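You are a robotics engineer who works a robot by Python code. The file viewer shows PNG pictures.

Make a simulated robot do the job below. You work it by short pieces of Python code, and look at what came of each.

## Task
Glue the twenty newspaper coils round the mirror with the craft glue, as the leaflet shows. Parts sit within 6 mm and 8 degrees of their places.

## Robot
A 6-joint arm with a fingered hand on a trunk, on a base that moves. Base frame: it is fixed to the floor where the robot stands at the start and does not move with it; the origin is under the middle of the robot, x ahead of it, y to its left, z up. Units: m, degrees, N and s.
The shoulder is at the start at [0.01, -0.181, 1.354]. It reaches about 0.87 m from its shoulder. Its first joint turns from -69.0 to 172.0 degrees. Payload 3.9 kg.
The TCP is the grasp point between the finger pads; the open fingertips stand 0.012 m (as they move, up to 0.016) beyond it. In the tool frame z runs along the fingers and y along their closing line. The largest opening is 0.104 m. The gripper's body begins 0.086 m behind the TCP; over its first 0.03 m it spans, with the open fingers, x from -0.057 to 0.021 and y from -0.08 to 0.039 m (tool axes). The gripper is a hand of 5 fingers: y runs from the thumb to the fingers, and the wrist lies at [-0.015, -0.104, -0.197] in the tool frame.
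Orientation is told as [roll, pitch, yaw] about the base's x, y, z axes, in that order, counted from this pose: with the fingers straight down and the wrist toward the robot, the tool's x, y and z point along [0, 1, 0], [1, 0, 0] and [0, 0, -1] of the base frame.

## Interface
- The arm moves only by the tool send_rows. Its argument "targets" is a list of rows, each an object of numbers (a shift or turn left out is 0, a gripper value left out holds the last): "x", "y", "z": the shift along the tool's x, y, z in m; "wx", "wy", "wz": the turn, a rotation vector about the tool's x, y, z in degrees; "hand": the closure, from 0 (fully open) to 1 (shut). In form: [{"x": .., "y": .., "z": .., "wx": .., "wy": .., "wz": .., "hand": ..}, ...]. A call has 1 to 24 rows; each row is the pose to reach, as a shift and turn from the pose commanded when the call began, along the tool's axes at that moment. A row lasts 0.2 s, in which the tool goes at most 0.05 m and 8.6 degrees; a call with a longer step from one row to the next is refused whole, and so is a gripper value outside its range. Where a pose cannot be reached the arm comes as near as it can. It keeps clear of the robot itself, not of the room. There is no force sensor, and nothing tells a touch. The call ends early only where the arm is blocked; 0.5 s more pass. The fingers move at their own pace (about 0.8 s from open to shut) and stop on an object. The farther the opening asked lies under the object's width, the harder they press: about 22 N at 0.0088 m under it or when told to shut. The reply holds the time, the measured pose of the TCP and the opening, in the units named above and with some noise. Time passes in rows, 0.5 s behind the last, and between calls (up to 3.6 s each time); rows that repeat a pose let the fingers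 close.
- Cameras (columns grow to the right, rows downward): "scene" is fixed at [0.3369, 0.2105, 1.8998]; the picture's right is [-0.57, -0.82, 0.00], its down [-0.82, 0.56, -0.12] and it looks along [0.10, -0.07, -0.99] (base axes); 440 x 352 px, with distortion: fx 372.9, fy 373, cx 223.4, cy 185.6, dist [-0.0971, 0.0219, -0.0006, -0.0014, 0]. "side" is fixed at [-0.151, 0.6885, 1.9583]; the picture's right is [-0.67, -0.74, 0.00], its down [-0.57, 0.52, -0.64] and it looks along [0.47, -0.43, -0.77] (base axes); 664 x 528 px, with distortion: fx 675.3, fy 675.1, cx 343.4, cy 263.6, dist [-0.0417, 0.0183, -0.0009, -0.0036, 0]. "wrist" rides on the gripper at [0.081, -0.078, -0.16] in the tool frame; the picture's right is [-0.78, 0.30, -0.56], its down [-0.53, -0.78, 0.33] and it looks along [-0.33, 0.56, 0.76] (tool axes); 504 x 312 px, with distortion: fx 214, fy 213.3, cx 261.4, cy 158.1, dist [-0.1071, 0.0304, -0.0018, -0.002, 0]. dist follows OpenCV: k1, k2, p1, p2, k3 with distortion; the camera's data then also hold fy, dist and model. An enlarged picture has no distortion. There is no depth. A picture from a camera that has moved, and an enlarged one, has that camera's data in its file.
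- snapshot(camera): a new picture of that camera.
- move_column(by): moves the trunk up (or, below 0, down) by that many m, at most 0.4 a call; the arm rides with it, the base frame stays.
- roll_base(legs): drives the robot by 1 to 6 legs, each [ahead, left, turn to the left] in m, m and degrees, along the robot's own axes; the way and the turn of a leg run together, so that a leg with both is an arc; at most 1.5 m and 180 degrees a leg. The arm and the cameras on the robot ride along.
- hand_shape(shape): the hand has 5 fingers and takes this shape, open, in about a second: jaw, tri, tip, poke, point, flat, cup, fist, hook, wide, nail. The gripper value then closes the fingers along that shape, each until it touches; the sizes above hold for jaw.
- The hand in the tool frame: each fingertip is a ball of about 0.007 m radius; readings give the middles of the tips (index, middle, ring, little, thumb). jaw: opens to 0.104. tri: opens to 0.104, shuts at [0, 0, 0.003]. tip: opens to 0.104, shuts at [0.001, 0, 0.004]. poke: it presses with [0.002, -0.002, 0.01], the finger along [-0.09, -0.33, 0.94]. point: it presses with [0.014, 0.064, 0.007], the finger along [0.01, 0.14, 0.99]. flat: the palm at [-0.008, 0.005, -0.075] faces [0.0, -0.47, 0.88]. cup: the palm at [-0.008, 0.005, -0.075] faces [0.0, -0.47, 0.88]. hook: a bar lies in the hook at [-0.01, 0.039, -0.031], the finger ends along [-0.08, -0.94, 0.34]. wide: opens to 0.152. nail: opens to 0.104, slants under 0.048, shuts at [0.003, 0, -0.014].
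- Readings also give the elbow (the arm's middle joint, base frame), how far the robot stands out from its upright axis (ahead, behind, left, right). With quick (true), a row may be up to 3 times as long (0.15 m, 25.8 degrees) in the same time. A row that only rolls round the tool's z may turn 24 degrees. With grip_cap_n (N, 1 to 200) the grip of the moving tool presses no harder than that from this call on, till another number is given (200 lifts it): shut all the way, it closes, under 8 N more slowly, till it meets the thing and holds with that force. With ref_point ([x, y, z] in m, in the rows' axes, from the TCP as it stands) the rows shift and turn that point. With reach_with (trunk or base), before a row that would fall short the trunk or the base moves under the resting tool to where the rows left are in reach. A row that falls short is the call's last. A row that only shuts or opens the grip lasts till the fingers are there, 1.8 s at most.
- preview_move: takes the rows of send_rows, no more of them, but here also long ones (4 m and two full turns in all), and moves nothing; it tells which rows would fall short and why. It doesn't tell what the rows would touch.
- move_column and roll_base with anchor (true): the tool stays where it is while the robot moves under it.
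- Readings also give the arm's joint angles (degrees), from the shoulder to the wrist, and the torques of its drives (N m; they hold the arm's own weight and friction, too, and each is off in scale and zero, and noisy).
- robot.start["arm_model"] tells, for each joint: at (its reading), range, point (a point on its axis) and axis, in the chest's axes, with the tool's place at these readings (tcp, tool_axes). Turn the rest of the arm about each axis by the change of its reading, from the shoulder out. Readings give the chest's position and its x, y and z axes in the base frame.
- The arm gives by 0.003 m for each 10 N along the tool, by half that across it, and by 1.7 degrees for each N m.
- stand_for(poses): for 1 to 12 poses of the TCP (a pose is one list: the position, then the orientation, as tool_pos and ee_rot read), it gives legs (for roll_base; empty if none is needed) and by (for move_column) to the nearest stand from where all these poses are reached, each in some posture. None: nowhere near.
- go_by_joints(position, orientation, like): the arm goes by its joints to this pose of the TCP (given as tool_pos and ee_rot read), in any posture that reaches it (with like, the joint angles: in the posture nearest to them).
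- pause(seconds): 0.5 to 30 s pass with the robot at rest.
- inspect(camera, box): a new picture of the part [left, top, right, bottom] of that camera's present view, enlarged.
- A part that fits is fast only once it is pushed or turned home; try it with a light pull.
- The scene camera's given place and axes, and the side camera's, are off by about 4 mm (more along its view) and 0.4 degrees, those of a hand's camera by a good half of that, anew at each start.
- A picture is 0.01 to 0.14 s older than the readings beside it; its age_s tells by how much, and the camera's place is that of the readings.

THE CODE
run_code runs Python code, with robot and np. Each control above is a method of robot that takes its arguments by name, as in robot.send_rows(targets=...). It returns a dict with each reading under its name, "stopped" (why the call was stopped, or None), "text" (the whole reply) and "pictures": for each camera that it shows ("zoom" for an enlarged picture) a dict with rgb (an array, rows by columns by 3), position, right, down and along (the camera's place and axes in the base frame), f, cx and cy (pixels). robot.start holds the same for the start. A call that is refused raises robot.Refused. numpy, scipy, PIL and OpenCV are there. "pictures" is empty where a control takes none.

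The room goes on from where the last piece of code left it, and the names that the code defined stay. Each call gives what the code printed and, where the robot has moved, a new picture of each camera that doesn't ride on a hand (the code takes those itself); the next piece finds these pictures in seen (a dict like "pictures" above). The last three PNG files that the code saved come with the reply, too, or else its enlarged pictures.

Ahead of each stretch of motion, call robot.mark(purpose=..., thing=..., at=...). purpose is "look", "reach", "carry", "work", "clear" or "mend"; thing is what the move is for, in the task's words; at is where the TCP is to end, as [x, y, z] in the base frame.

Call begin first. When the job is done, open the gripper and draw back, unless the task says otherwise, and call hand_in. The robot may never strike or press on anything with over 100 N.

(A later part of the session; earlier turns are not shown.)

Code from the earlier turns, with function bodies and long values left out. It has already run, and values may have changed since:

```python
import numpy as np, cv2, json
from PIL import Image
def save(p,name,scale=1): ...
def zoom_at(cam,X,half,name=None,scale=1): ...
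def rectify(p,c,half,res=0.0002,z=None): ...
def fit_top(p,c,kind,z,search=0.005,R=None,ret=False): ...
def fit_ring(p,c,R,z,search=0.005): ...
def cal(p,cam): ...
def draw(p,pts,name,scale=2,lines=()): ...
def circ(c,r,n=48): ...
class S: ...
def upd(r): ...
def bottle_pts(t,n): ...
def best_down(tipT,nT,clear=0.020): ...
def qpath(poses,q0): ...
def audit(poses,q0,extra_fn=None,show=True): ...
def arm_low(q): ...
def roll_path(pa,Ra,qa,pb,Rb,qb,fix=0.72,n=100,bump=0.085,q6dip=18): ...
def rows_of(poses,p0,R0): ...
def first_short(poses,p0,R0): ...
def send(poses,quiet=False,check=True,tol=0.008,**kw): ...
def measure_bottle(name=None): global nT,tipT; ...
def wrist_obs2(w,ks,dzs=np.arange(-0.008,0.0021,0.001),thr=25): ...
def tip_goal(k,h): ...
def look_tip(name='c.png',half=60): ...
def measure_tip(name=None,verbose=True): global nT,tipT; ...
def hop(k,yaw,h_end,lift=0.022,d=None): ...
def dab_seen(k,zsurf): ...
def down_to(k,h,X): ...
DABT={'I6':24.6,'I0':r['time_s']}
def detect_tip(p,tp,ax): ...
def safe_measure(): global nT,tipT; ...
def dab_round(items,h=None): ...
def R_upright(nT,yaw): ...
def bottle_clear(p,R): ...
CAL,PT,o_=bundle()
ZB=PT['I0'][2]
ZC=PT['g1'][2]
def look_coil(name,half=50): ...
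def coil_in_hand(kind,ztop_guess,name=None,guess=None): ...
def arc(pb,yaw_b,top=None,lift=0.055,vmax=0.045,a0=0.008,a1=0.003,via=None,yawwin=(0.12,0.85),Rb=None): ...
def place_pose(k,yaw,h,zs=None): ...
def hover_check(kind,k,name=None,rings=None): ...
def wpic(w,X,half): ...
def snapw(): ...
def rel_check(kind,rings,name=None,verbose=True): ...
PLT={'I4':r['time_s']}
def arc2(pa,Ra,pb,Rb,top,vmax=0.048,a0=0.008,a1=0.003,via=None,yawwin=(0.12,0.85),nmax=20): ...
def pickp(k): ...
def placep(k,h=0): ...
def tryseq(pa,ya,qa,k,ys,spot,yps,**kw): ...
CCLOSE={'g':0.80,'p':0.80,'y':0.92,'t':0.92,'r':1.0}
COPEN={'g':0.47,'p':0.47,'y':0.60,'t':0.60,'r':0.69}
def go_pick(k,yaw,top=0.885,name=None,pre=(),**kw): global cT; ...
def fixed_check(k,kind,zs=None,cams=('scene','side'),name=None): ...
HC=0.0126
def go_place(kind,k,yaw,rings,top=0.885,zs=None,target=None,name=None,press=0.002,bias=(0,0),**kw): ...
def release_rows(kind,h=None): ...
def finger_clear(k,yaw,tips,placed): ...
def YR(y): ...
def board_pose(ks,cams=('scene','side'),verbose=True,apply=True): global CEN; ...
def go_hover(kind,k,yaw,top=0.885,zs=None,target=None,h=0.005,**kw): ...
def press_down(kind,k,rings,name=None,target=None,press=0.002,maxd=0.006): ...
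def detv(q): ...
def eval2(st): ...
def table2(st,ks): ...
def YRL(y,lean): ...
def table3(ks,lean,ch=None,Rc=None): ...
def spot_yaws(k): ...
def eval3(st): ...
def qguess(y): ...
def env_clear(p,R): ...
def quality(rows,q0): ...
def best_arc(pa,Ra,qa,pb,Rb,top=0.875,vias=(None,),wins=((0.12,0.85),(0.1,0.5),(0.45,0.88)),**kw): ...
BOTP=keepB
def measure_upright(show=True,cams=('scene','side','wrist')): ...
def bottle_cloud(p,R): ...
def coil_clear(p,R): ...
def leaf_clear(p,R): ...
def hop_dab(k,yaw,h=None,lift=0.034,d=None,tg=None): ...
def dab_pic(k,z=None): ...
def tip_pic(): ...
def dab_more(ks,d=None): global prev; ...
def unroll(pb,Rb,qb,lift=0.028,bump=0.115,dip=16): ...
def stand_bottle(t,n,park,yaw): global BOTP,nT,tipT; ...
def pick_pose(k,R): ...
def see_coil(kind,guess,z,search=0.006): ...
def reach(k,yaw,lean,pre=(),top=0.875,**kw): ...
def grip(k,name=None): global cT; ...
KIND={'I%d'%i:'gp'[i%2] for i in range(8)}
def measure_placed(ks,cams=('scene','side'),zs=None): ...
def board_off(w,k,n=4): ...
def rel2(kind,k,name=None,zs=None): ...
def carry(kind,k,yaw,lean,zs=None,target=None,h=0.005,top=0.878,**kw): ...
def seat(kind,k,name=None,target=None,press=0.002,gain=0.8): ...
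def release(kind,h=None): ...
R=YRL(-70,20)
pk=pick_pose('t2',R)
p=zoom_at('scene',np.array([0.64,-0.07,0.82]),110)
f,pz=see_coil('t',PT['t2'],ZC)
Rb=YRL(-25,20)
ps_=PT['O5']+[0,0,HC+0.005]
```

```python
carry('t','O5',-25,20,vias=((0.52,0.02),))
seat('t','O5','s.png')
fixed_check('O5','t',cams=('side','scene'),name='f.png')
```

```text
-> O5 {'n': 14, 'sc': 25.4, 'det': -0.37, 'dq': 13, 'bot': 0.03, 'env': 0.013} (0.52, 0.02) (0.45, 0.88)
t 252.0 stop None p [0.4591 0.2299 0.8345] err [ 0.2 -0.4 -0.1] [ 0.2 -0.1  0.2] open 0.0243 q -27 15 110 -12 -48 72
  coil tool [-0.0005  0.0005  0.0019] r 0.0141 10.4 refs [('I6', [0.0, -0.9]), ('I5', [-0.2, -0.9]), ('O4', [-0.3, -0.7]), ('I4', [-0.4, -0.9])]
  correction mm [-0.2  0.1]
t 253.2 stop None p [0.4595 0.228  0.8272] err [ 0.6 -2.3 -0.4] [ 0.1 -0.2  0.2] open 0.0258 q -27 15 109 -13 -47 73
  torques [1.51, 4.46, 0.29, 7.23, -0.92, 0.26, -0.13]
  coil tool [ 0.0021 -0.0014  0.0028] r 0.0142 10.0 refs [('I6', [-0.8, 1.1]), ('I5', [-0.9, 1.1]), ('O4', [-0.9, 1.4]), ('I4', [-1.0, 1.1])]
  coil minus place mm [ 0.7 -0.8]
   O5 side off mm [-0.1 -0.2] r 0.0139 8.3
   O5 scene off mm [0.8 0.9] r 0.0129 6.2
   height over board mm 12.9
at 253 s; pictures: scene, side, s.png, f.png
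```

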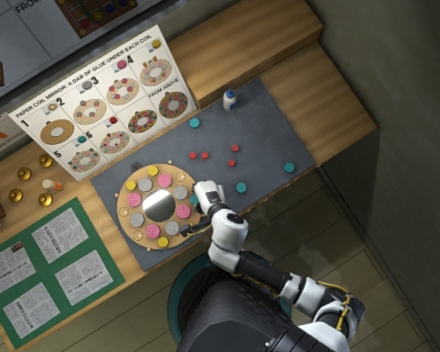

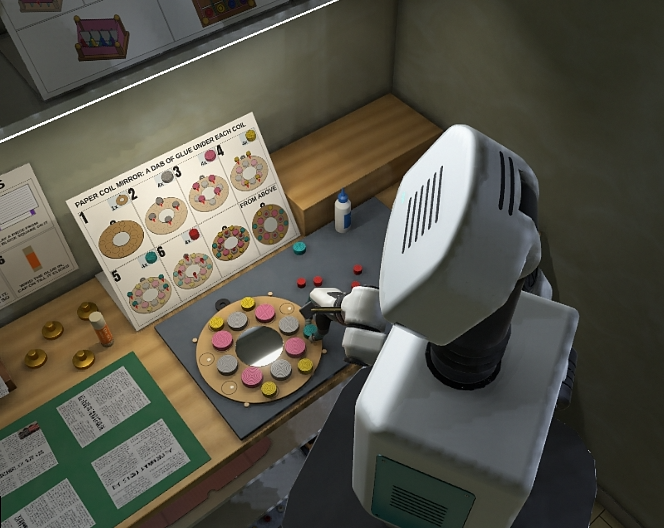

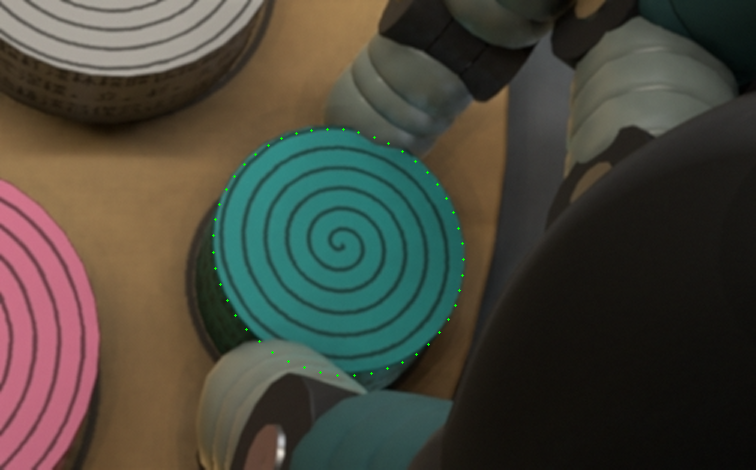

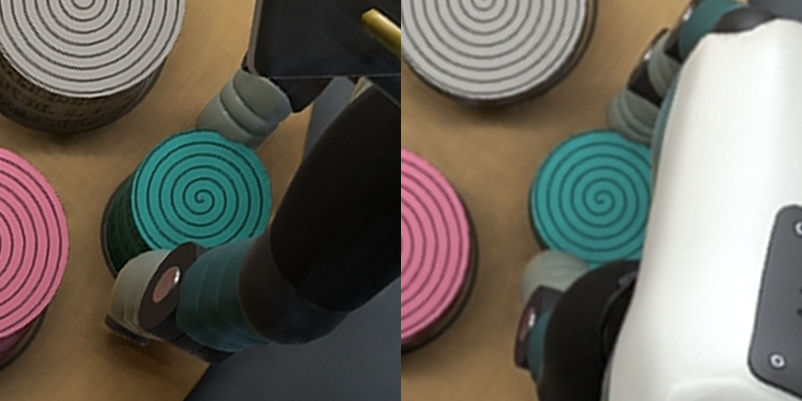

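```python
reach('t1',45,-20,pre=release('t'))
board_pose(['O1','O2','O6'],verbose=False)
measure_placed(['O5'])
grip('t1','g.png')
```

```text
t1 {'n': 16, 'sc': 24.7, 'det': -0.4, 'dq': 12, 'bot': 0.069, 'env': 0.017} None (0.45, 0.88)
t 258.3 stop None p [0.6519 0.1043 0.8233] err [ 1.5  1.  -0.2] [-0.1 -0.1  0.1] open 0.0439 q 4 37 75 43 -40 -40

board shift mm [-2.6  1.2] turn -0.09 n 6 res 0.2
O5 [[-0.8, 0.1], [-0.5, 0.0]]  
  tips [[0.0002, 0.0286, 0.0045], [0.0, -0.0302, 0.0028]] coil-mid mm [-0.6 -1.5] dz 0.2 r 0.0141 8.7
t 259.8 stop None p [0.6489 0.1007 0.8211] err [-1.  -1.1 -2.4] [-0.1 -0.   0.1] open 0.0251 q 3 38 75 44 -40 -40
  gripped [[0.0008, 0.0182, 0.0043], [0.0005, -0.0202, 0.0028]] coil in tool [-0.002   0.0018 -0.0005] 0.0141 7.6
at 260 s; pictures: scene, side, g.png
```

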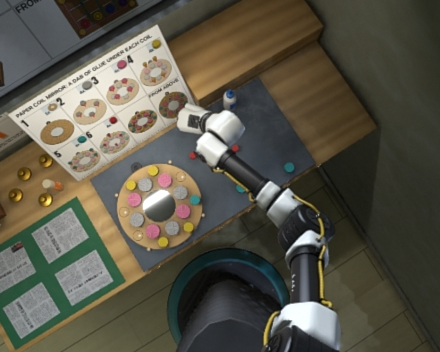

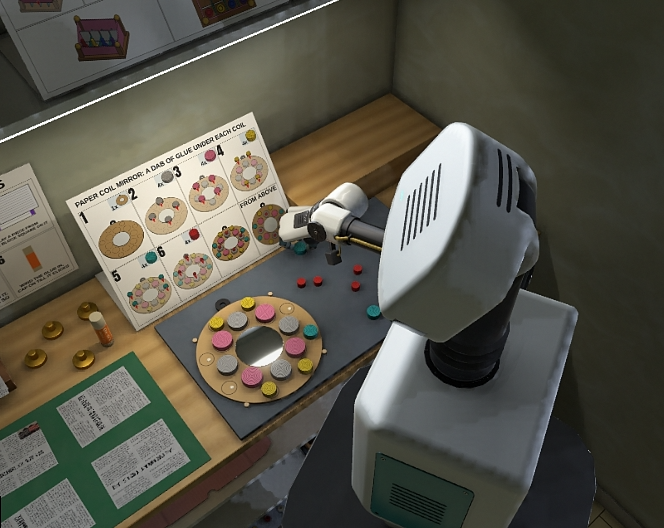

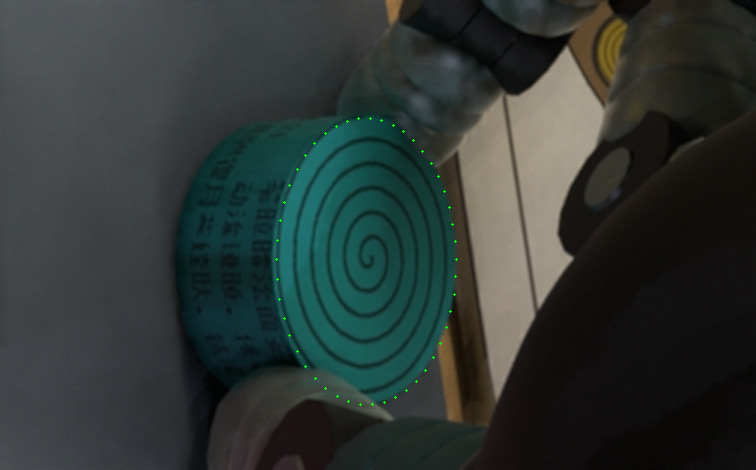

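```python
cT=np.array([-0.0012,0.0012,0.0005])
carry('t','O6',25,-20)
c,off=rel2('t','O6','s.png');print('wrist: coil-place',((c-off-PT['O6'])*1e3).round(1))
g=S.pm+S.Rm@cT;print('kin',((g-PT['O6'])*1e3).round(1))
fixed_check('O6','t',zs=g[2]-HC,cams=('side','scene'),name='f.png')
```

```text
-> O6 {'n': 9, 'sc': 23.6, 'det': -0.48, 'dq': 13, 'bot': 0.068, 'env': 0.025} None (0.45, 0.88)
t 262.8 stop None p [0.5405 0.2264 0.8322] err [ 1.6 -1.1 -0.5] [ 0.   0.1 -0.2] open 0.0249 q -9 13 100 -8 -54 1
  coil tool [ 0.0007 -0.0013 -0.0002] r 0.014 7.1 refs [('I7', [1.3, -1.5]), ('I6', [0.6, -1.4]), ('O5', [0.4, -1.6]), ('I0', [0.8, -0.9])]
wrist: coil-place [-2.3  0.5 17. ]
kin [ 1.6 -1.6 17. ]
   O6 side off mm [-2.3  1.6] r 0.0133 2.8
   O6 scene off mm [-3.2 -5.3] r 0.0144 4.1
   height over board mm 9.5
at 263 s; pictures: scene, side, s.png, f.png
```

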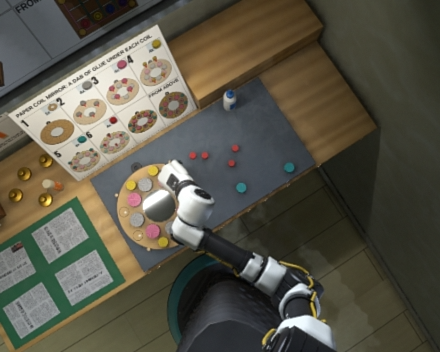

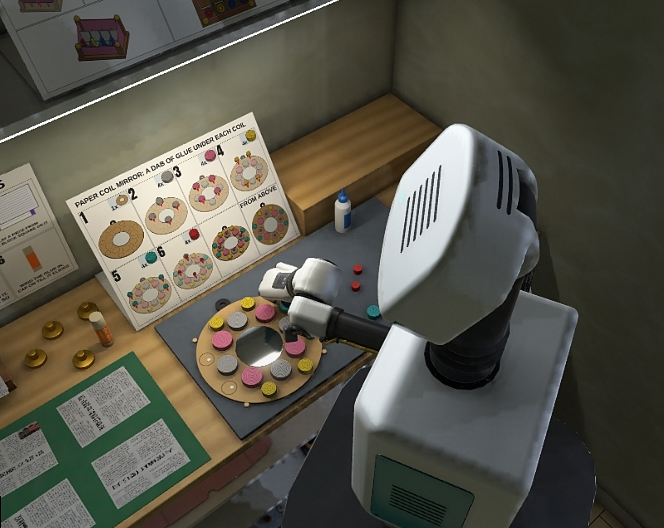

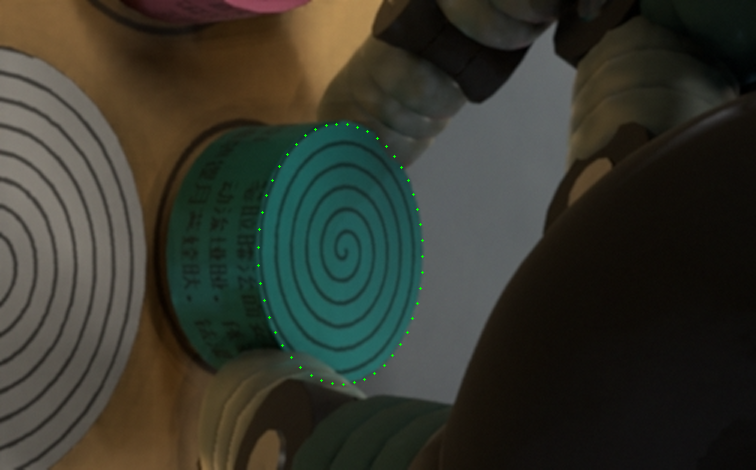

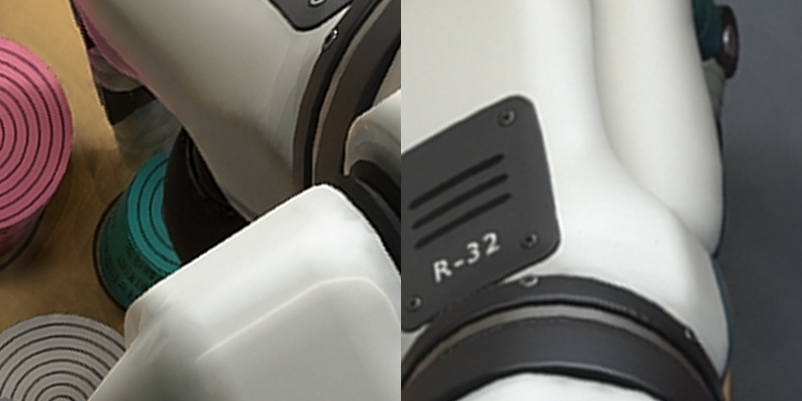

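```python
seat('t','O6','s.png',gain=0.7,press=0.0015)
```

```text
coil tool [ 0.0007 -0.0013 -0.0002] r 0.014 7.1 refs [('I7', [1.3, -1.5]), ('I6', [0.6, -1.4]), ('O5', [0.4, -1.6]), ('I0', [0.8, -0.9])]
  correction mm [ 1.6 -0.4]
t 264.0 stop None p [0.5397 0.2277 0.8285] err [-0.8  0.5  2.3] [ 0.1 -0.  -0.2] open 0.0233 q -9 13 98 -8 -53 2
  torques [4.99, 4.44, 0.24, 6.74, -0.57, 0.29, -0.03]
  coil tool [-0.0012 -0.0004  0.0005] r 0.0141 6.8 refs [('I7', [0.4, -1.6]), ('I6', [-0.3, -1.6]), ('O5', [-0.5, -1.9]), ('I0', [-0.1, -1.0])]
  coil minus place mm [-0.5  0.6]
at 264 s; pictures: scene, side, s.png
```

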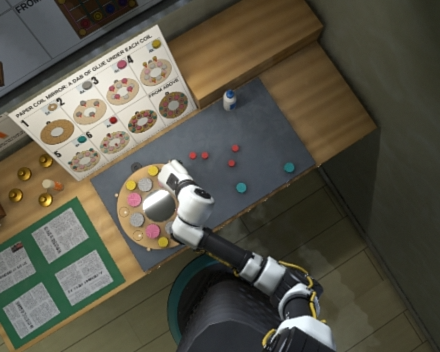

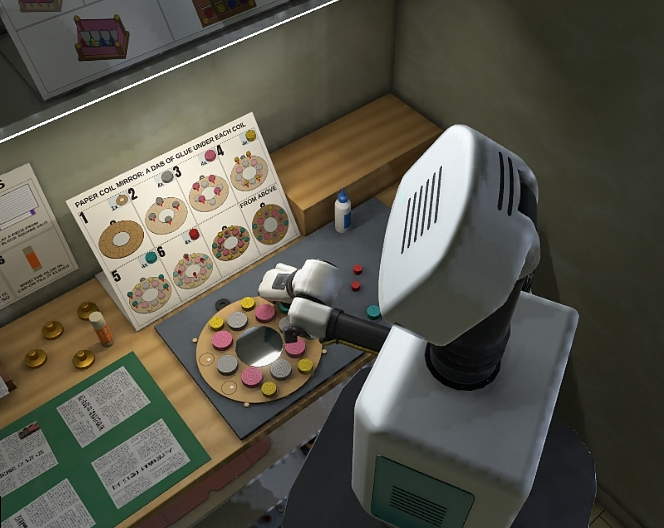

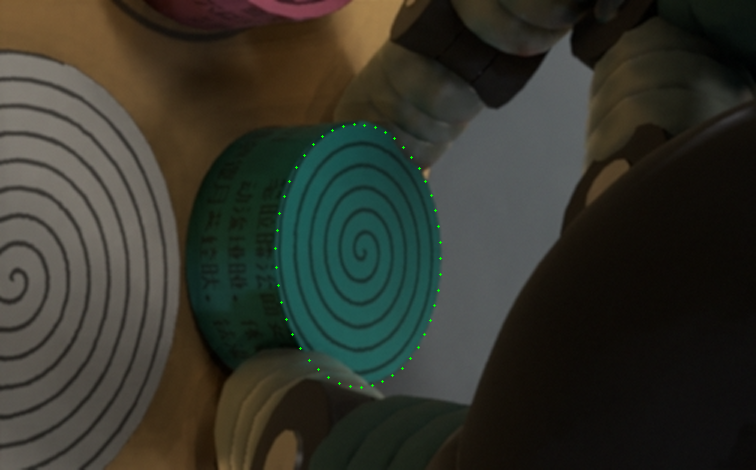

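```python
reach('t4',75,20,pre=release('t'))
board_pose(['O1','O2'],verbose=True,apply=False)
measure_placed(['O6','O5'])
grip('t4','g.png')
```

```text
t4 {'n': 16, 'sc': 22.1, 'det': -0.36, 'dq': 17, 'bot': 0.125, 'env': 0.121} None (0.1, 0.5)
t 269.4 stop None p [ 0.3815 -0.0511  0.823 ] err [-0.4  0.8 -0.2] [-0.1  0.1 -0.3] open 0.0429 q -15 62 52 114 -82 -95
O1 scene [-2.4  1.1] 100 | O1 side [-2.4  1.1] 100 | O2 scene [-2.4  1.2] 100 | O2 side [-2.4  1.2] 100 | 
board shift mm [-2.6  1.2] turn -0.09 n 4 res 0.0
O6 [[-0.7, 0.4], [-0.5, 0.4]]  O5 [[-0.8, 0.1], [-0.5, 0.0]]  
  tips [[0.0008, 0.0281, 0.0042], [0.0006, -0.0296, 0.0037]] coil-mid mm [ 1.4 -0.5] dz 0.5 r 0.014 8.9
t 270.9 stop None p [ 0.3835 -0.0535  0.8231] err [ 0.1 -1.1 -0.1] [-0.1  0.1 -0.3] open 0.0255 q -14 61 51 114 -83 -95
  gripped [[0.0003, 0.0174, 0.0036], [-0.0004, -0.0204, 0.0034]] coil in tool [ 0.0026 -0.0001  0.0018] 0.0139 7.8
at 271 s; pictures: scene, side, g.png
```

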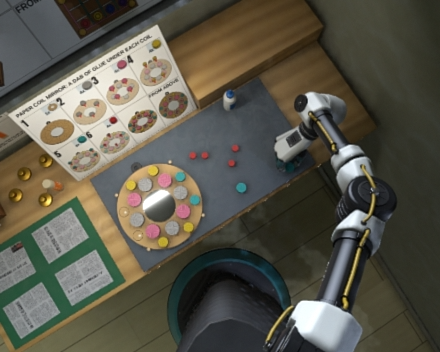

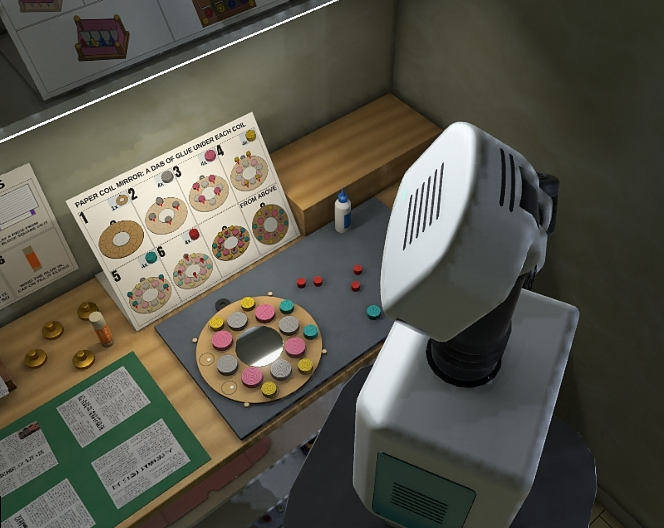

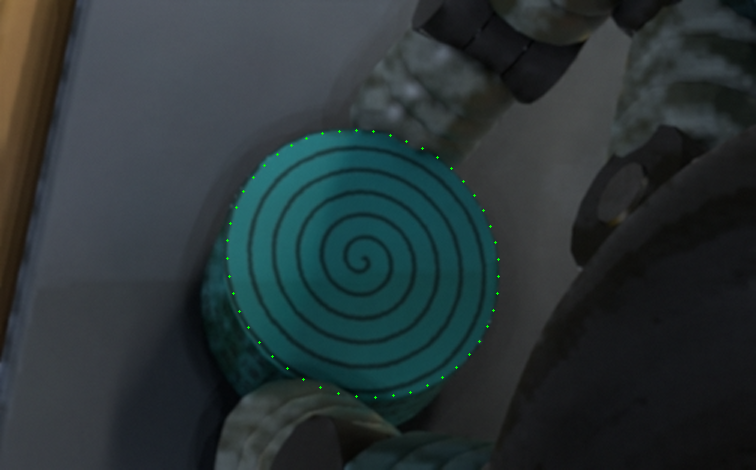

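```python
ims=[]
for k in ['O1','O2']:
    for cam in ['scene','side']:
        p=cal(zoom_at(cam,PT[k],36 if cam=='scene' else 55),cam);ims.append(rectify(p,[*PT[k][:2],ZB],0.025,0.0002))
Image.fromarray(np.hstack(ims)).save('f.png');print(DABT,PLT)
```

```text
{'I6': 24.6, 'I0': 27.4, 'I2': 29.3, 'I4': 33.1, 'I5': 34.7, 'I3': 36.6, 'I1': 39.2, 'I7': 41.1, 'O7': 164.4, 'O0': 166.2, 'O1': 167.9, 'O2': 169.7, 'O3': 172.0, 'O4': 173.8, 'O5': 175.6, 'O6': 177.4} {'I4': 65.5, 'I6': 75.3, 'I0': 85.0, 'I2': 94.2, 'I3': 102.3, 'I1': 111.1, 'I5': 125.5, 'I7': 136.6, 'O0': 207.1, 'O4': 218.9, 'O3': 230.0, 'O7': 241.3, 'O5': 253.2, 'O6': 264.0}
at 271 s; pictures: f.png
```

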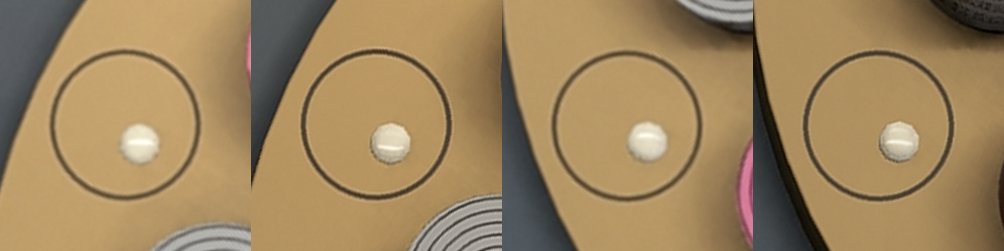

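```python
cT=np.array([0.0018,0.0,0.0012])
carry('t','O1',65,20)
seat('t','O1','s.png',gain=0.7)
fixed_check('O1','t',cams=('side','scene'),name='f.png')
```

```text
-> O1 {'n': 15, 'sc': 25.9, 'det': -0.36, 'dq': 10, 'bot': 0.141, 'env': 0.097} None (0.12, 0.85)
t 275.3 stop None p [0.5507 0.4204 0.8326] err [-0.5 -0.7 -0.6] [ 0.1 -0.   0.1] open 0.026 q 22 12 71 50 -79 -41
  coil tool [0.0009 0.0005 0.0009] r 0.0141 7.5 refs [('I2', [0.3, -1.0]), ('O2', [-0.5, -1.1]), ('I3', [-0.2, -1.3]), ('O3', [-0.4, -1.3])]
  correction mm [-0.6 -0. ]
t 276.7 stop None p [0.5515 0.4196 0.8286] err [ 0.3 -1.5  2.4] [ 0.1 -0.   0.1] open 0.0252 q 22 12 70 50 -78 -42
  torques [12.57, 2.56, 0.13, 6.72, -0.02, 0.07, -0.16]
  coil tool [0.0019 0.     0.0012] r 0.014 7.8 refs [('I2', [-0.1, -0.5]), ('O2', [-0.7, -0.6]), ('I3', [-0.4, -0.7]), ('O3', [-0.6, -0.5])]
  coil minus place mm [ 0.7 -1.4]
   O1 side off mm [ 1.1 -1.1] r 0.0138 7.2
   O1 scene off mm [ 0.7 -0.9] r 0.0139 7.3
   height over board mm 13.2
at 277 s; pictures: scene, side, s.png, f.png
```

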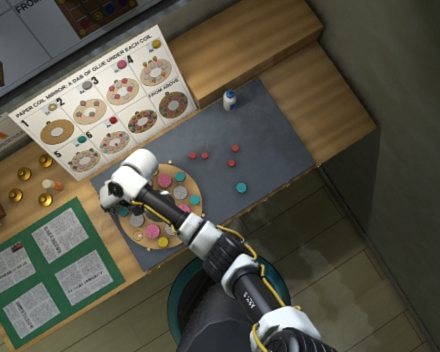

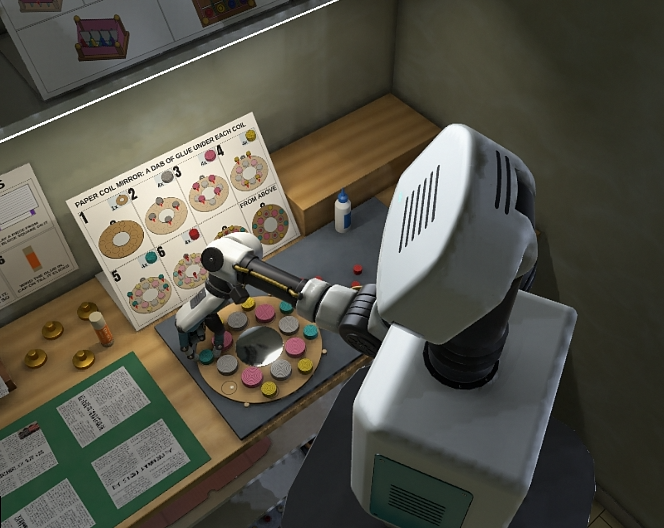

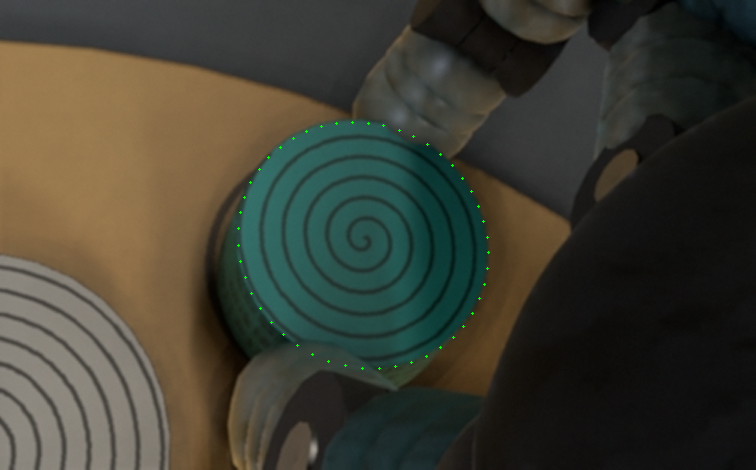

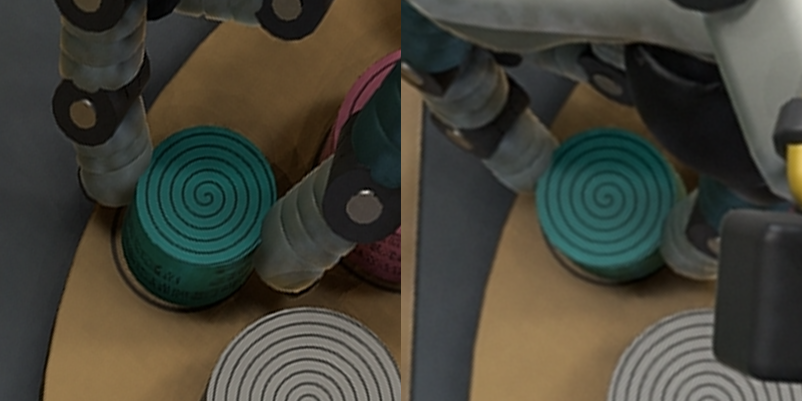

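```python
reach('t3',115,0,pre=release('t'))
measure_placed(['O1'])
p=cal(zoom_at('side',PT['O2'],55),'side');print(fit_ring(p,PT['O2'],0.0145,ZB,0.005),PT['O2'])
grip('t3','g.png')
```

```text
t3 {'n': 12, 'sc': 27.5, 'det': -0.41, 'dq': 10, 'bot': 0.18, 'env': 0.103} None (0.12, 0.85)
t 281.3 stop None p [0.4117 0.0981 0.8209] err [-1.1 -1.9 -2.7] [-0.1  0.3 -0.2] open 0.0439 q -19 57 90 95 -75 -102
O1 [[-0.1, -0.5], [0.2, -0.7]]  
(array([0.46866494, 0.42609387, 0.81508761]), np.float64(0.0145), np.float64(100.0)) [0.46866494 0.42609387 0.81508761]
  tips [[-0.0002, 0.028, 0.0035], [0.0004, -0.0305, 0.0031]] coil-mid mm [0.1 2.7] dz 2.5 r 0.014 8.9
t 282.8 stop None p [0.4123 0.1013 0.8253] err [-0.6 -1.4 -0.3] [-0.1  0.2 -0.2] open 0.0249 q -19 57 91 95 -75 -101
  gripped [[-0.0001, 0.0187, 0.0037], [-0.0005, -0.0191, 0.0026]] coil in tool [0.     0.0002 0.003 ] 0.0138 6.5
at 283 s; pictures: scene, side, g.png
```

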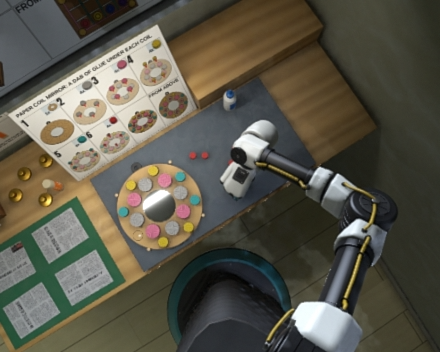

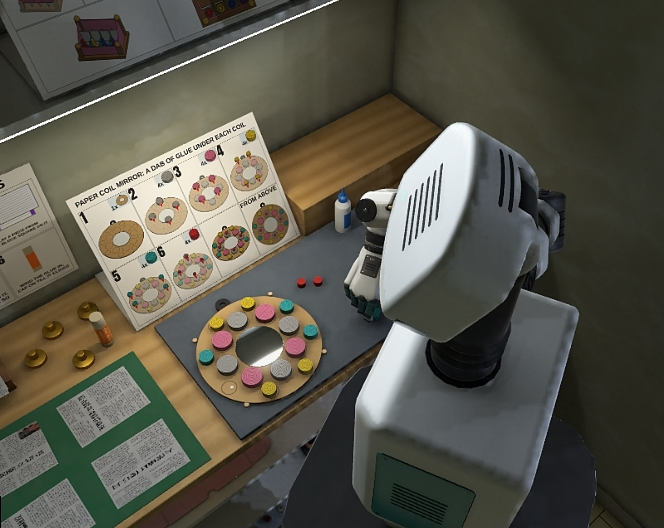

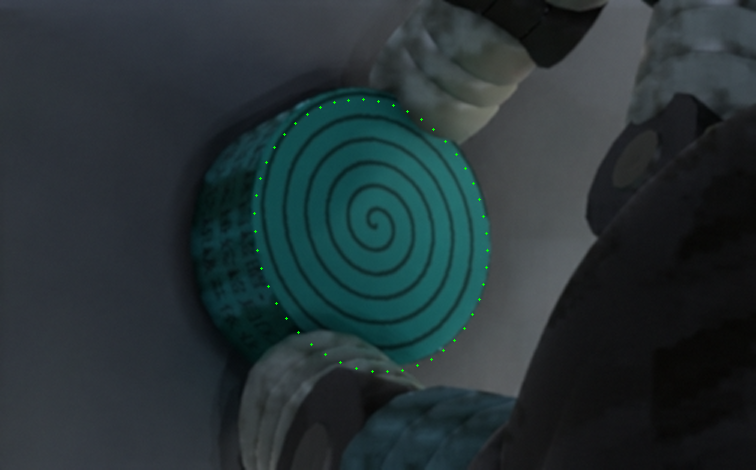

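```python
cT=np.array([0.0,0.0006,0.003])
carry('t','O2',102,0)
c,off=rel2('t','O2','s.png');print('wrist: coil-place',((c-off-PT['O2'])*1e3).round(1))
g=S.pm+S.Rm@cT;print('kin',((g-PT['O2'])*1e3).round(1))
fixed_check('O2','t',zs=g[2]-HC,cams=('side','scene'),name='f.png')
```

```text
-> O2 {'n': 12, 'sc': 18.4, 'det': -0.38, 'dq': 9, 'bot': 0.181, 'env': 0.196} None (0.12, 0.85)
t 285.9 stop None p [0.471  0.4258 0.8355] err [ 2.2  0.8 -0.2] [-0.   0.2 -0. ] open 0.0248 q 10 5 92 41 -93 -73
  coil tool [ 0.0044 -0.0004  0.003 ] r 0.014 6.8 refs [('I3', [-0.6, -0.7]), ('O3', [-0.7, -0.9]), ('I4', [-0.7, -0.8])]
wrist: coil-place [-1.2 -0.8 17.4]
kin [ 2.2  0.3 17.4]
   O2 side off mm [-1.2 -0.8] r 0.0141 6.0
   O2 scene off mm [-5.3 -4.8] r 0.0149 1.9
   height over board mm 17.0
at 286 s; pictures: scene, side, s.png, f.png
```

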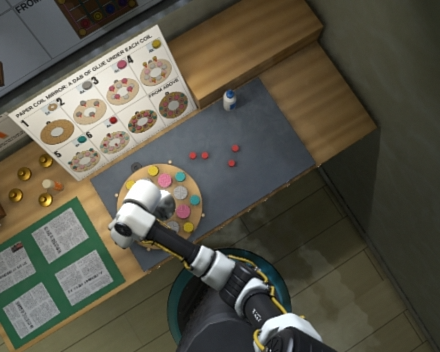

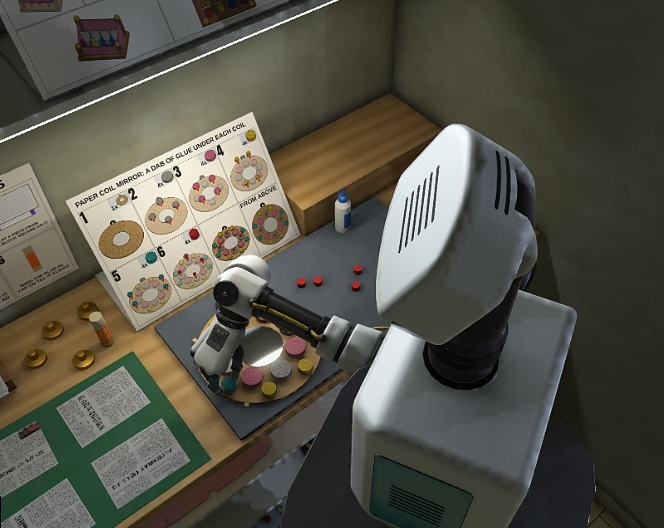

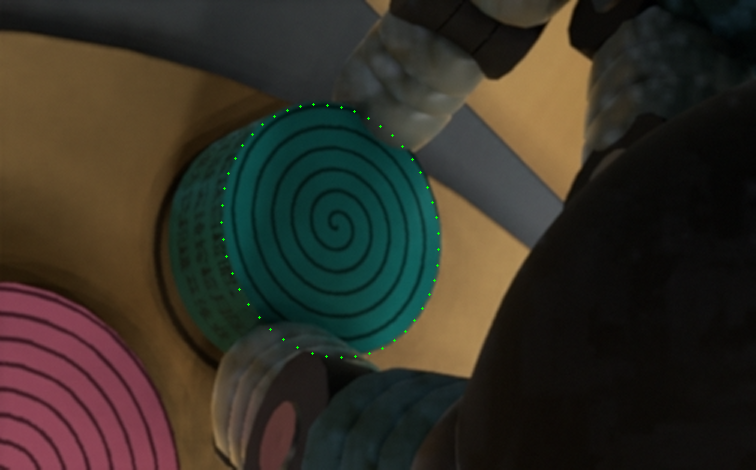

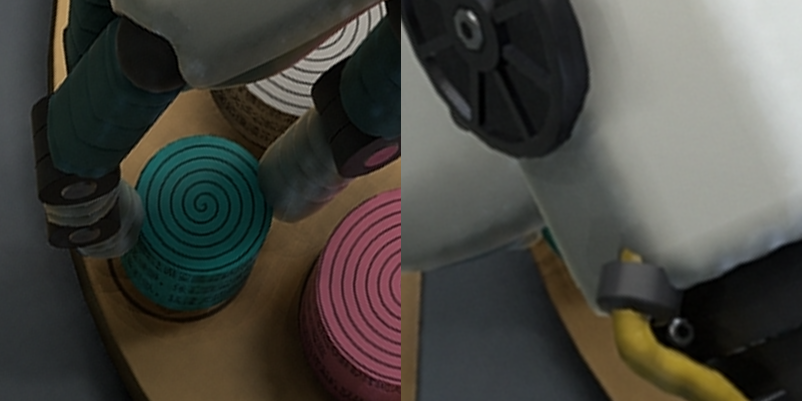

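```python
seat('t','O2','s.png',gain=0.7,press=0.0025)
fixed_check('O2','t',cams=('side','scene'),name='f.png')
```

```text
coil tool [ 0.0045 -0.0003  0.003 ] r 0.014 6.9 refs [('I3', [-0.6, -0.7]), ('O3', [-0.7, -0.9]), ('I4', [-0.7, -0.8])]
  correction mm [0.9 0.5]
t 287.0 stop None p [0.4708 0.4261 0.8308] err [1.1 0.6 2.6] [-0.2 -0.1  0. ] open 0.0249 q 10 4 91 40 -92 -74
  torques [9.77, 1.04, 0.31, 6.71, -0.1, 0.13, -0.11]
  coil tool [ 0.0021 -0.0011  0.003 ] r 0.014 7.0 refs [('I3', [0.5, -0.7]), ('O3', [0.6, -0.8]), ('I4', [0.3, -0.5])]
  coil minus place mm [-0.1 -0.7]
   O2 side off mm [-0.1 -0.7] r 0.014 6.3
   O2 scene off mm [-5.5 -3.8] r 0.0153 2.1
   height over board mm 14.7
at 287 s; pictures: scene, side, s.png, f.png
```

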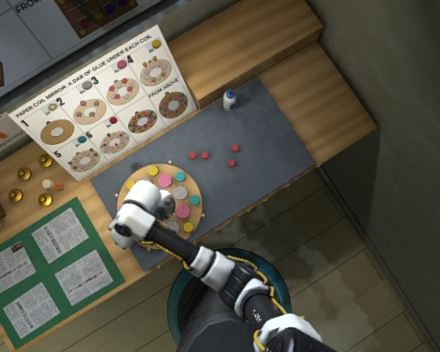

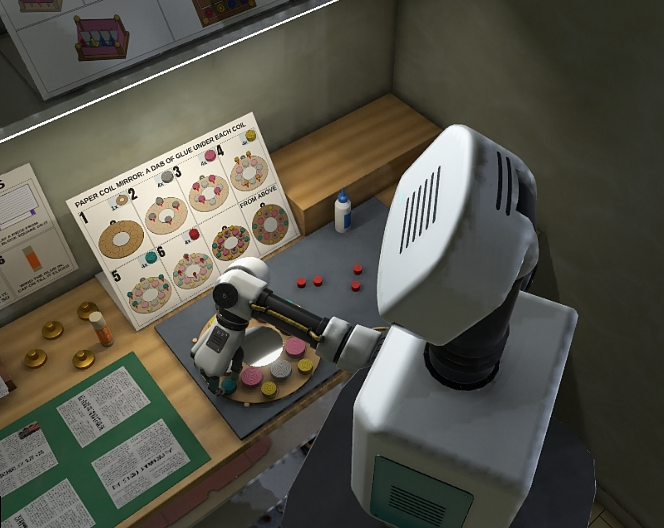

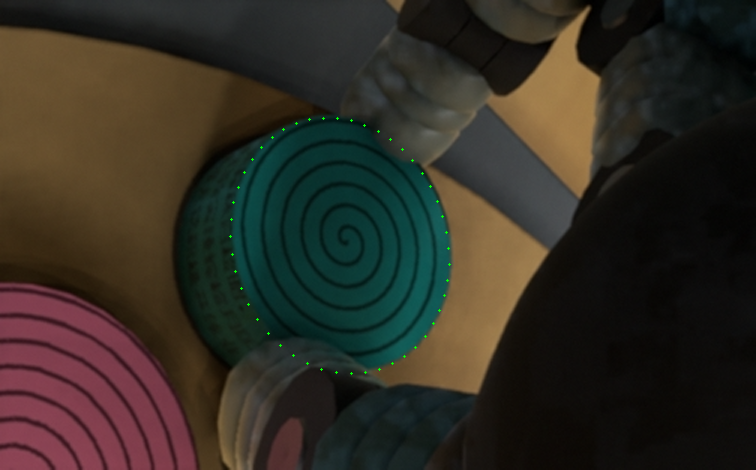

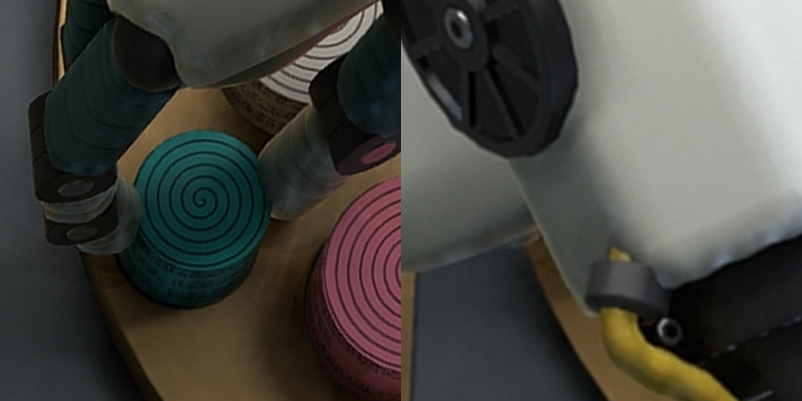

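```python
robot.mark(purpose='work',thing='teal coil',at=S.seat.round(4).tolist())
upd(robot.pause(seconds=18))
def shot():
    p=cal(zoom_at('side',PT['O2']*0.6+PT['O3']*0.4,110),'side');return p
pA=shot()
r=send([(S.seat+[0,0,0.001],S.R),(S.seat+[0,0,0.003],S.R)],check=False);print(r['joint torques'])
pB=shot()
for k in ['O3','I3','O2','O4']:
    fa=fit_top(pA,PT[k],KIND[k],ZB+HC,0.006);fb=fit_top(pB,PT[k],KIND[k],ZB+HC,0.006)
    print(k,((fb[0]-fa[0])*1e3).round(1),round(fa[2],1),round(fb[2],1))
Image.fromarray(np.hstack([pA['rgb'],pB['rgb']])).save('f.png')
```

```text
t 305.8 stop None p [0.4709 0.4247 0.8339] err [ 1.2 -0.8  0.2] [-0.2 -0.  -0.1] open 0.0251 q 10 4 92 40 -92 -73
[11.25, 1.39, 0.06, 8.18, 0.09, 0.06, -0.04]
O3 [-0.1 -0.   0. ] 11.5 11.4
I3 [-0. -0.  0.] 9.4 9.5
O2 [ 1.3 -0.4  0. ] 5.6 5.8
O4 [ 0.  -0.1  0. ] 11.8 11.5
at 306 s; pictures: scene, side, f.png
```

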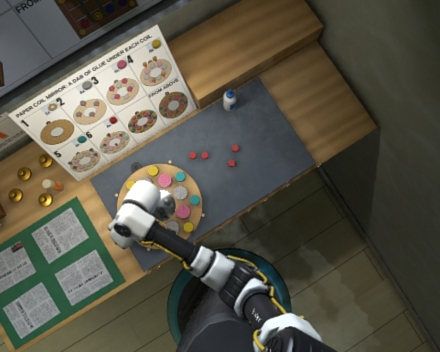

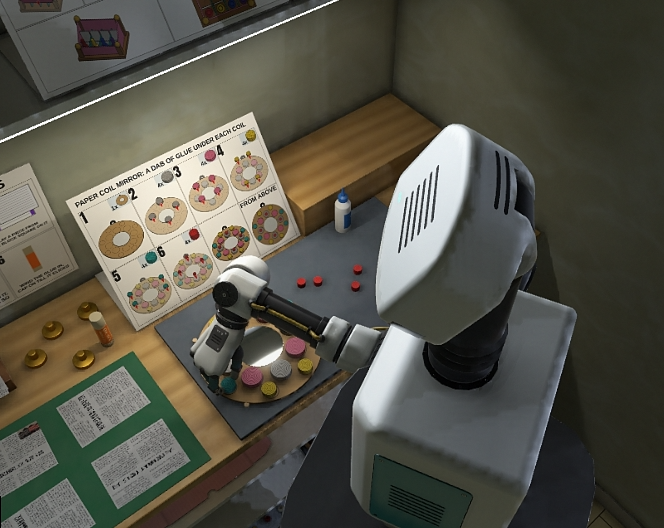

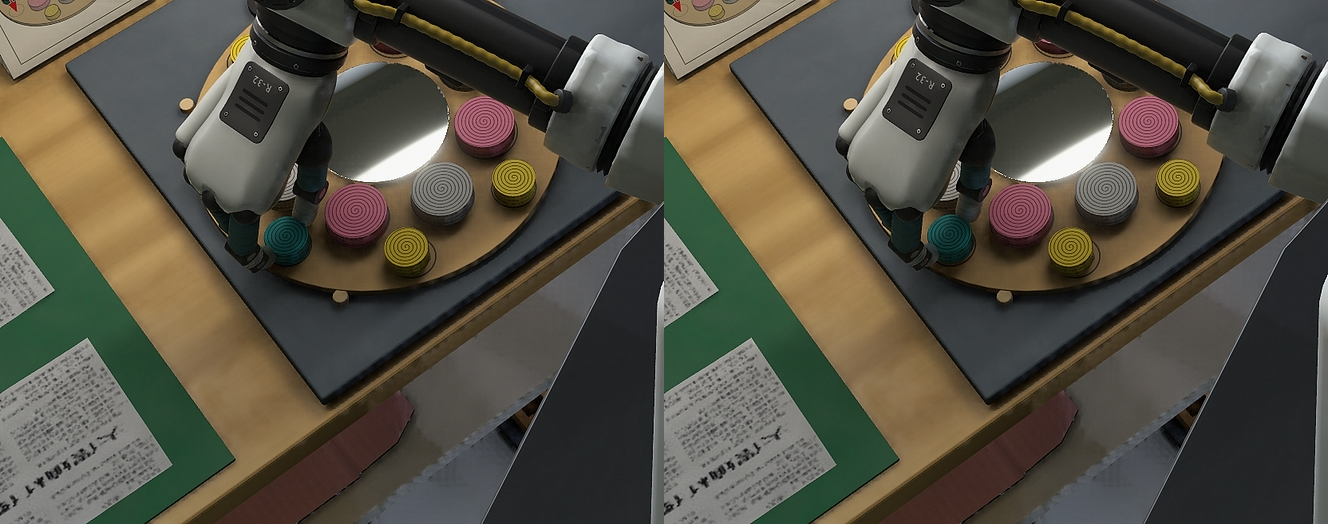

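```python
robot.mark(purpose='mend',thing='teal coil',at=(S.seat+[0,0,0.026]).round(4).tolist())
r=send([(S.seat+[0,0,0.013],S.R),(S.seat+[0,0,0.026],S.R)],check=False)
w=snapw();pz=wpic(w,PT['O2']+[0,0,0.005],60);Image.fromarray(pz['rgb']).save('s.png')
p=cal(zoom_at('side',PT['O2'],55),'side');Image.fromarray(rectify(p,[*PT['O2'][:2],ZB],0.035,0.00015)).save('f.png')
```

```text
t 306.6 stop None p [0.4702 0.4266 0.8564] err [ 0.5  1.1 -0.3] [-0.2 -0.  -0.1] open 0.0251 q 10 5 96 41 -96 -70
at 307 s; pictures: scene, side, s.png, f.png
```

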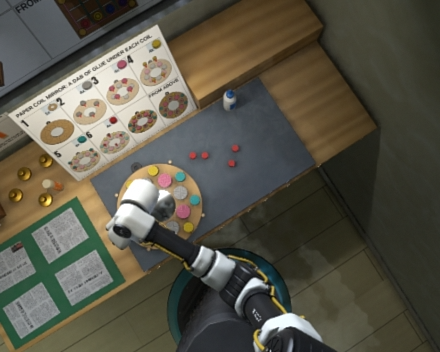

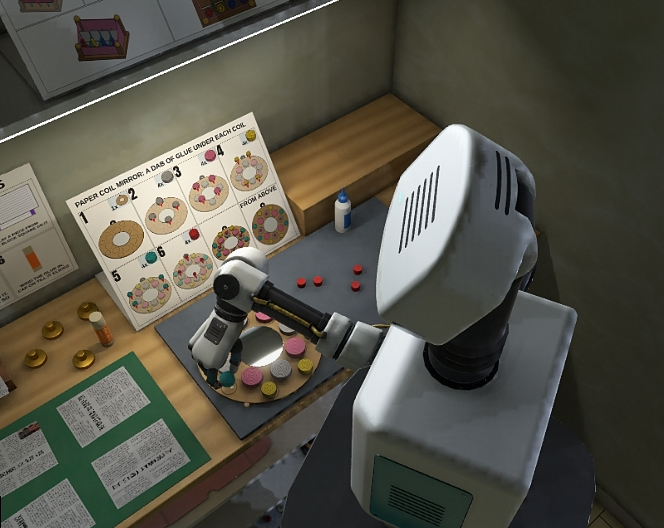

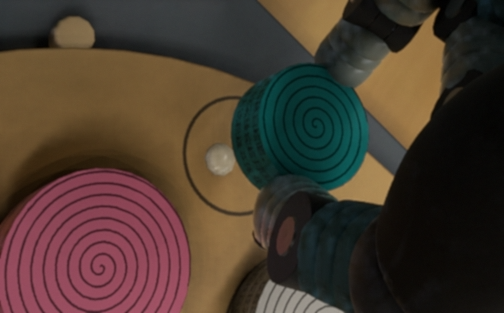

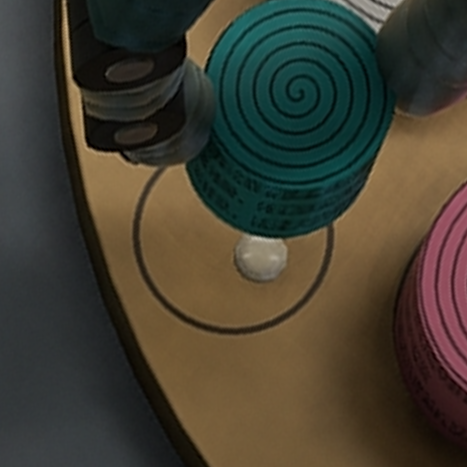

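```python
robot.mark(purpose='mend',thing='teal coil',at=S.seat.round(4).tolist())
R_=S.R.copy();st=S.seat+np.array([-0.0005,0.0,0]);S.seat=st
r=send([(st+[0,0,0.015],R_),(st+[0,0,0.006],R_),(st+[0,0,0.002],R_),(st,R_),(st-[0,0,0.0025],R_),(st-[0,0,0.0025],R_),(st-[0,0,0.0025],R_)],check=False);print(r['joint torques'])
fixed_check('O2','t',cams=('side',))
pre=release('t')
r=send(pre+[(st+[0,0,0.008],R_,0.635),(st+[0,0,0.022],R_,0.635),(st+[0,0,0.035],R_,0.635)],check=False)
PLT['O2']=r['time_s']-1
upd(robot.pause(seconds=18))
fixed_check('O2','t',cams=('side',),name='f.png');print(COPEN,CCLOSE)
```

```text
t 308.1 stop None p [0.4702 0.4265 0.8302] err [1. 1. 2.] [-0.1 -0.1 -0.1] open 0.0277 q 10 4 91 40 -92 -74
[10.06, 1.18, 0.18, 6.82, -0.07, 0.13, -0.15]
   O2 side off mm [ 0.  -1.5] r 0.014 6.3
t 310.6 stop None p [0.4706 0.4271 0.8647] err [ 1.4  1.6 -1. ] [-0.2 -0.  -0.1] open 0.0396 q 10 5 97 41 -97 -69
   O2 side off mm [ 0.  -1.3] r 0.014 10.4
{'g': 0.47, 'p': 0.47, 'y': 0.58, 't': 0.58, 'r': 0.68} {'g': 0.8, 'p': 0.8, 'y': 0.93, 't': 0.93, 'r': 1.0}
at 329 s; pictures: scene, side, f.png
```

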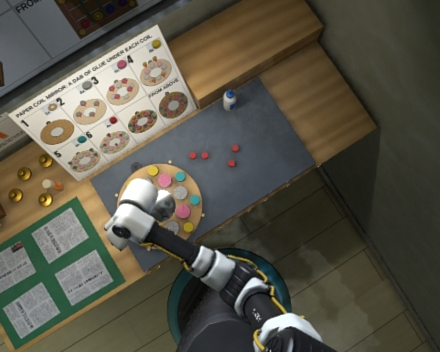

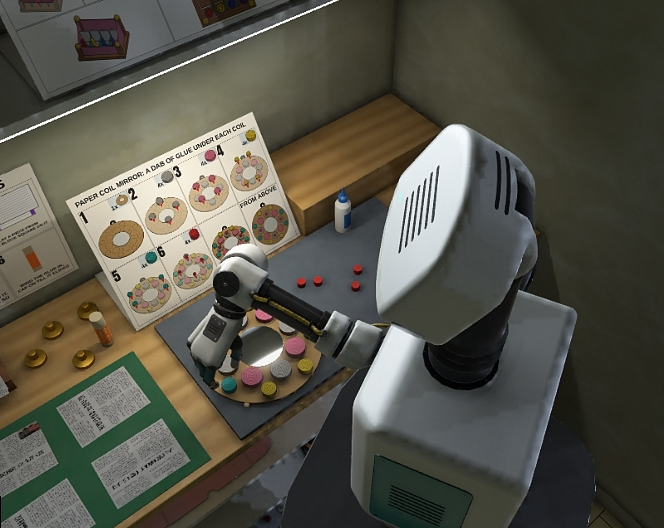

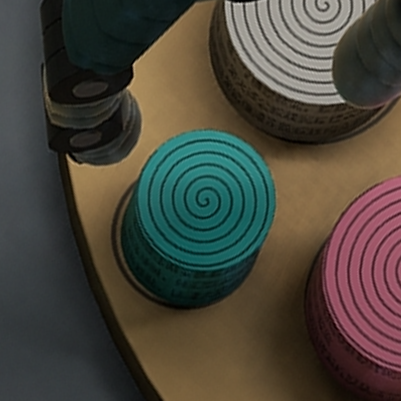

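```python
pt=np.array([0.4680,0.4248,0.829])
robot.mark(purpose='work',thing='teal coil',at=pt.round(4).tolist())
pA=shot()
r=send([(pt+[0,0,0.02],R_,0.635),(pt+[0,0,0.008],R_,0.635),(pt+[0,0,0.002],R_,0.635),(pt,R_,0.635),(pt,R_,0.93)],check=False,grip_cap_n=8)
pM=shot()
r=send([(pt+[0,0,0.0035],R_)],check=False);print(r['joint torques'])
pB=shot()
for k in ['O3','I3','O2','O4']:
    fa=fit_top(pA,PT[k],KIND[k],ZB+HC,0.006);fm=fit_top(pM,PT[k],KIND[k],ZB+HC,0.006);fb=fit_top(pB,PT[k],KIND[k],ZB+HC,0.006)
    print(k,((fm[0]-fa[0])*1e3).round(1),((fb[0]-fm[0])*1e3).round(1),round(fa[2],1),round(fb[2],1))
Image.fromarray(np.hstack([pM['rgb'],pB['rgb']])).save('f.png')
```

```text
t 330.8 stop None p [0.4676 0.4248 0.8286] err [-0.4  0.  -0.4] [-0.2 -0.  -0.1] open 0.0237 q 10 4 91 40 -92 -74
t 331.4 stop None p [0.4683 0.4253 0.832 ] err [ 0.3  0.5 -0.5] [-0.2 -0.  -0. ] open 0.0229 q 10 5 92 40 -92 -73
[12.71, 1.9, 0.04, 8.74, 0.14, 0.09, -0.05]
O3 [-0.1  0.   0. ] [ 1.6 -0.5  0. ] 11.8 11.0
I3 [-0.1 -0.1  0. ] [ 1.6 -0.5  0. ] 10.1 9.3
O2 [-0.2  0.   0. ] [ 1.8 -0.7  0. ] 9.7 5.9
O4 [0. 0. 0.] [ 0.9 -0.3  0. ] 11.6 11.6
at 331 s; pictures: scene, side, f.png
```

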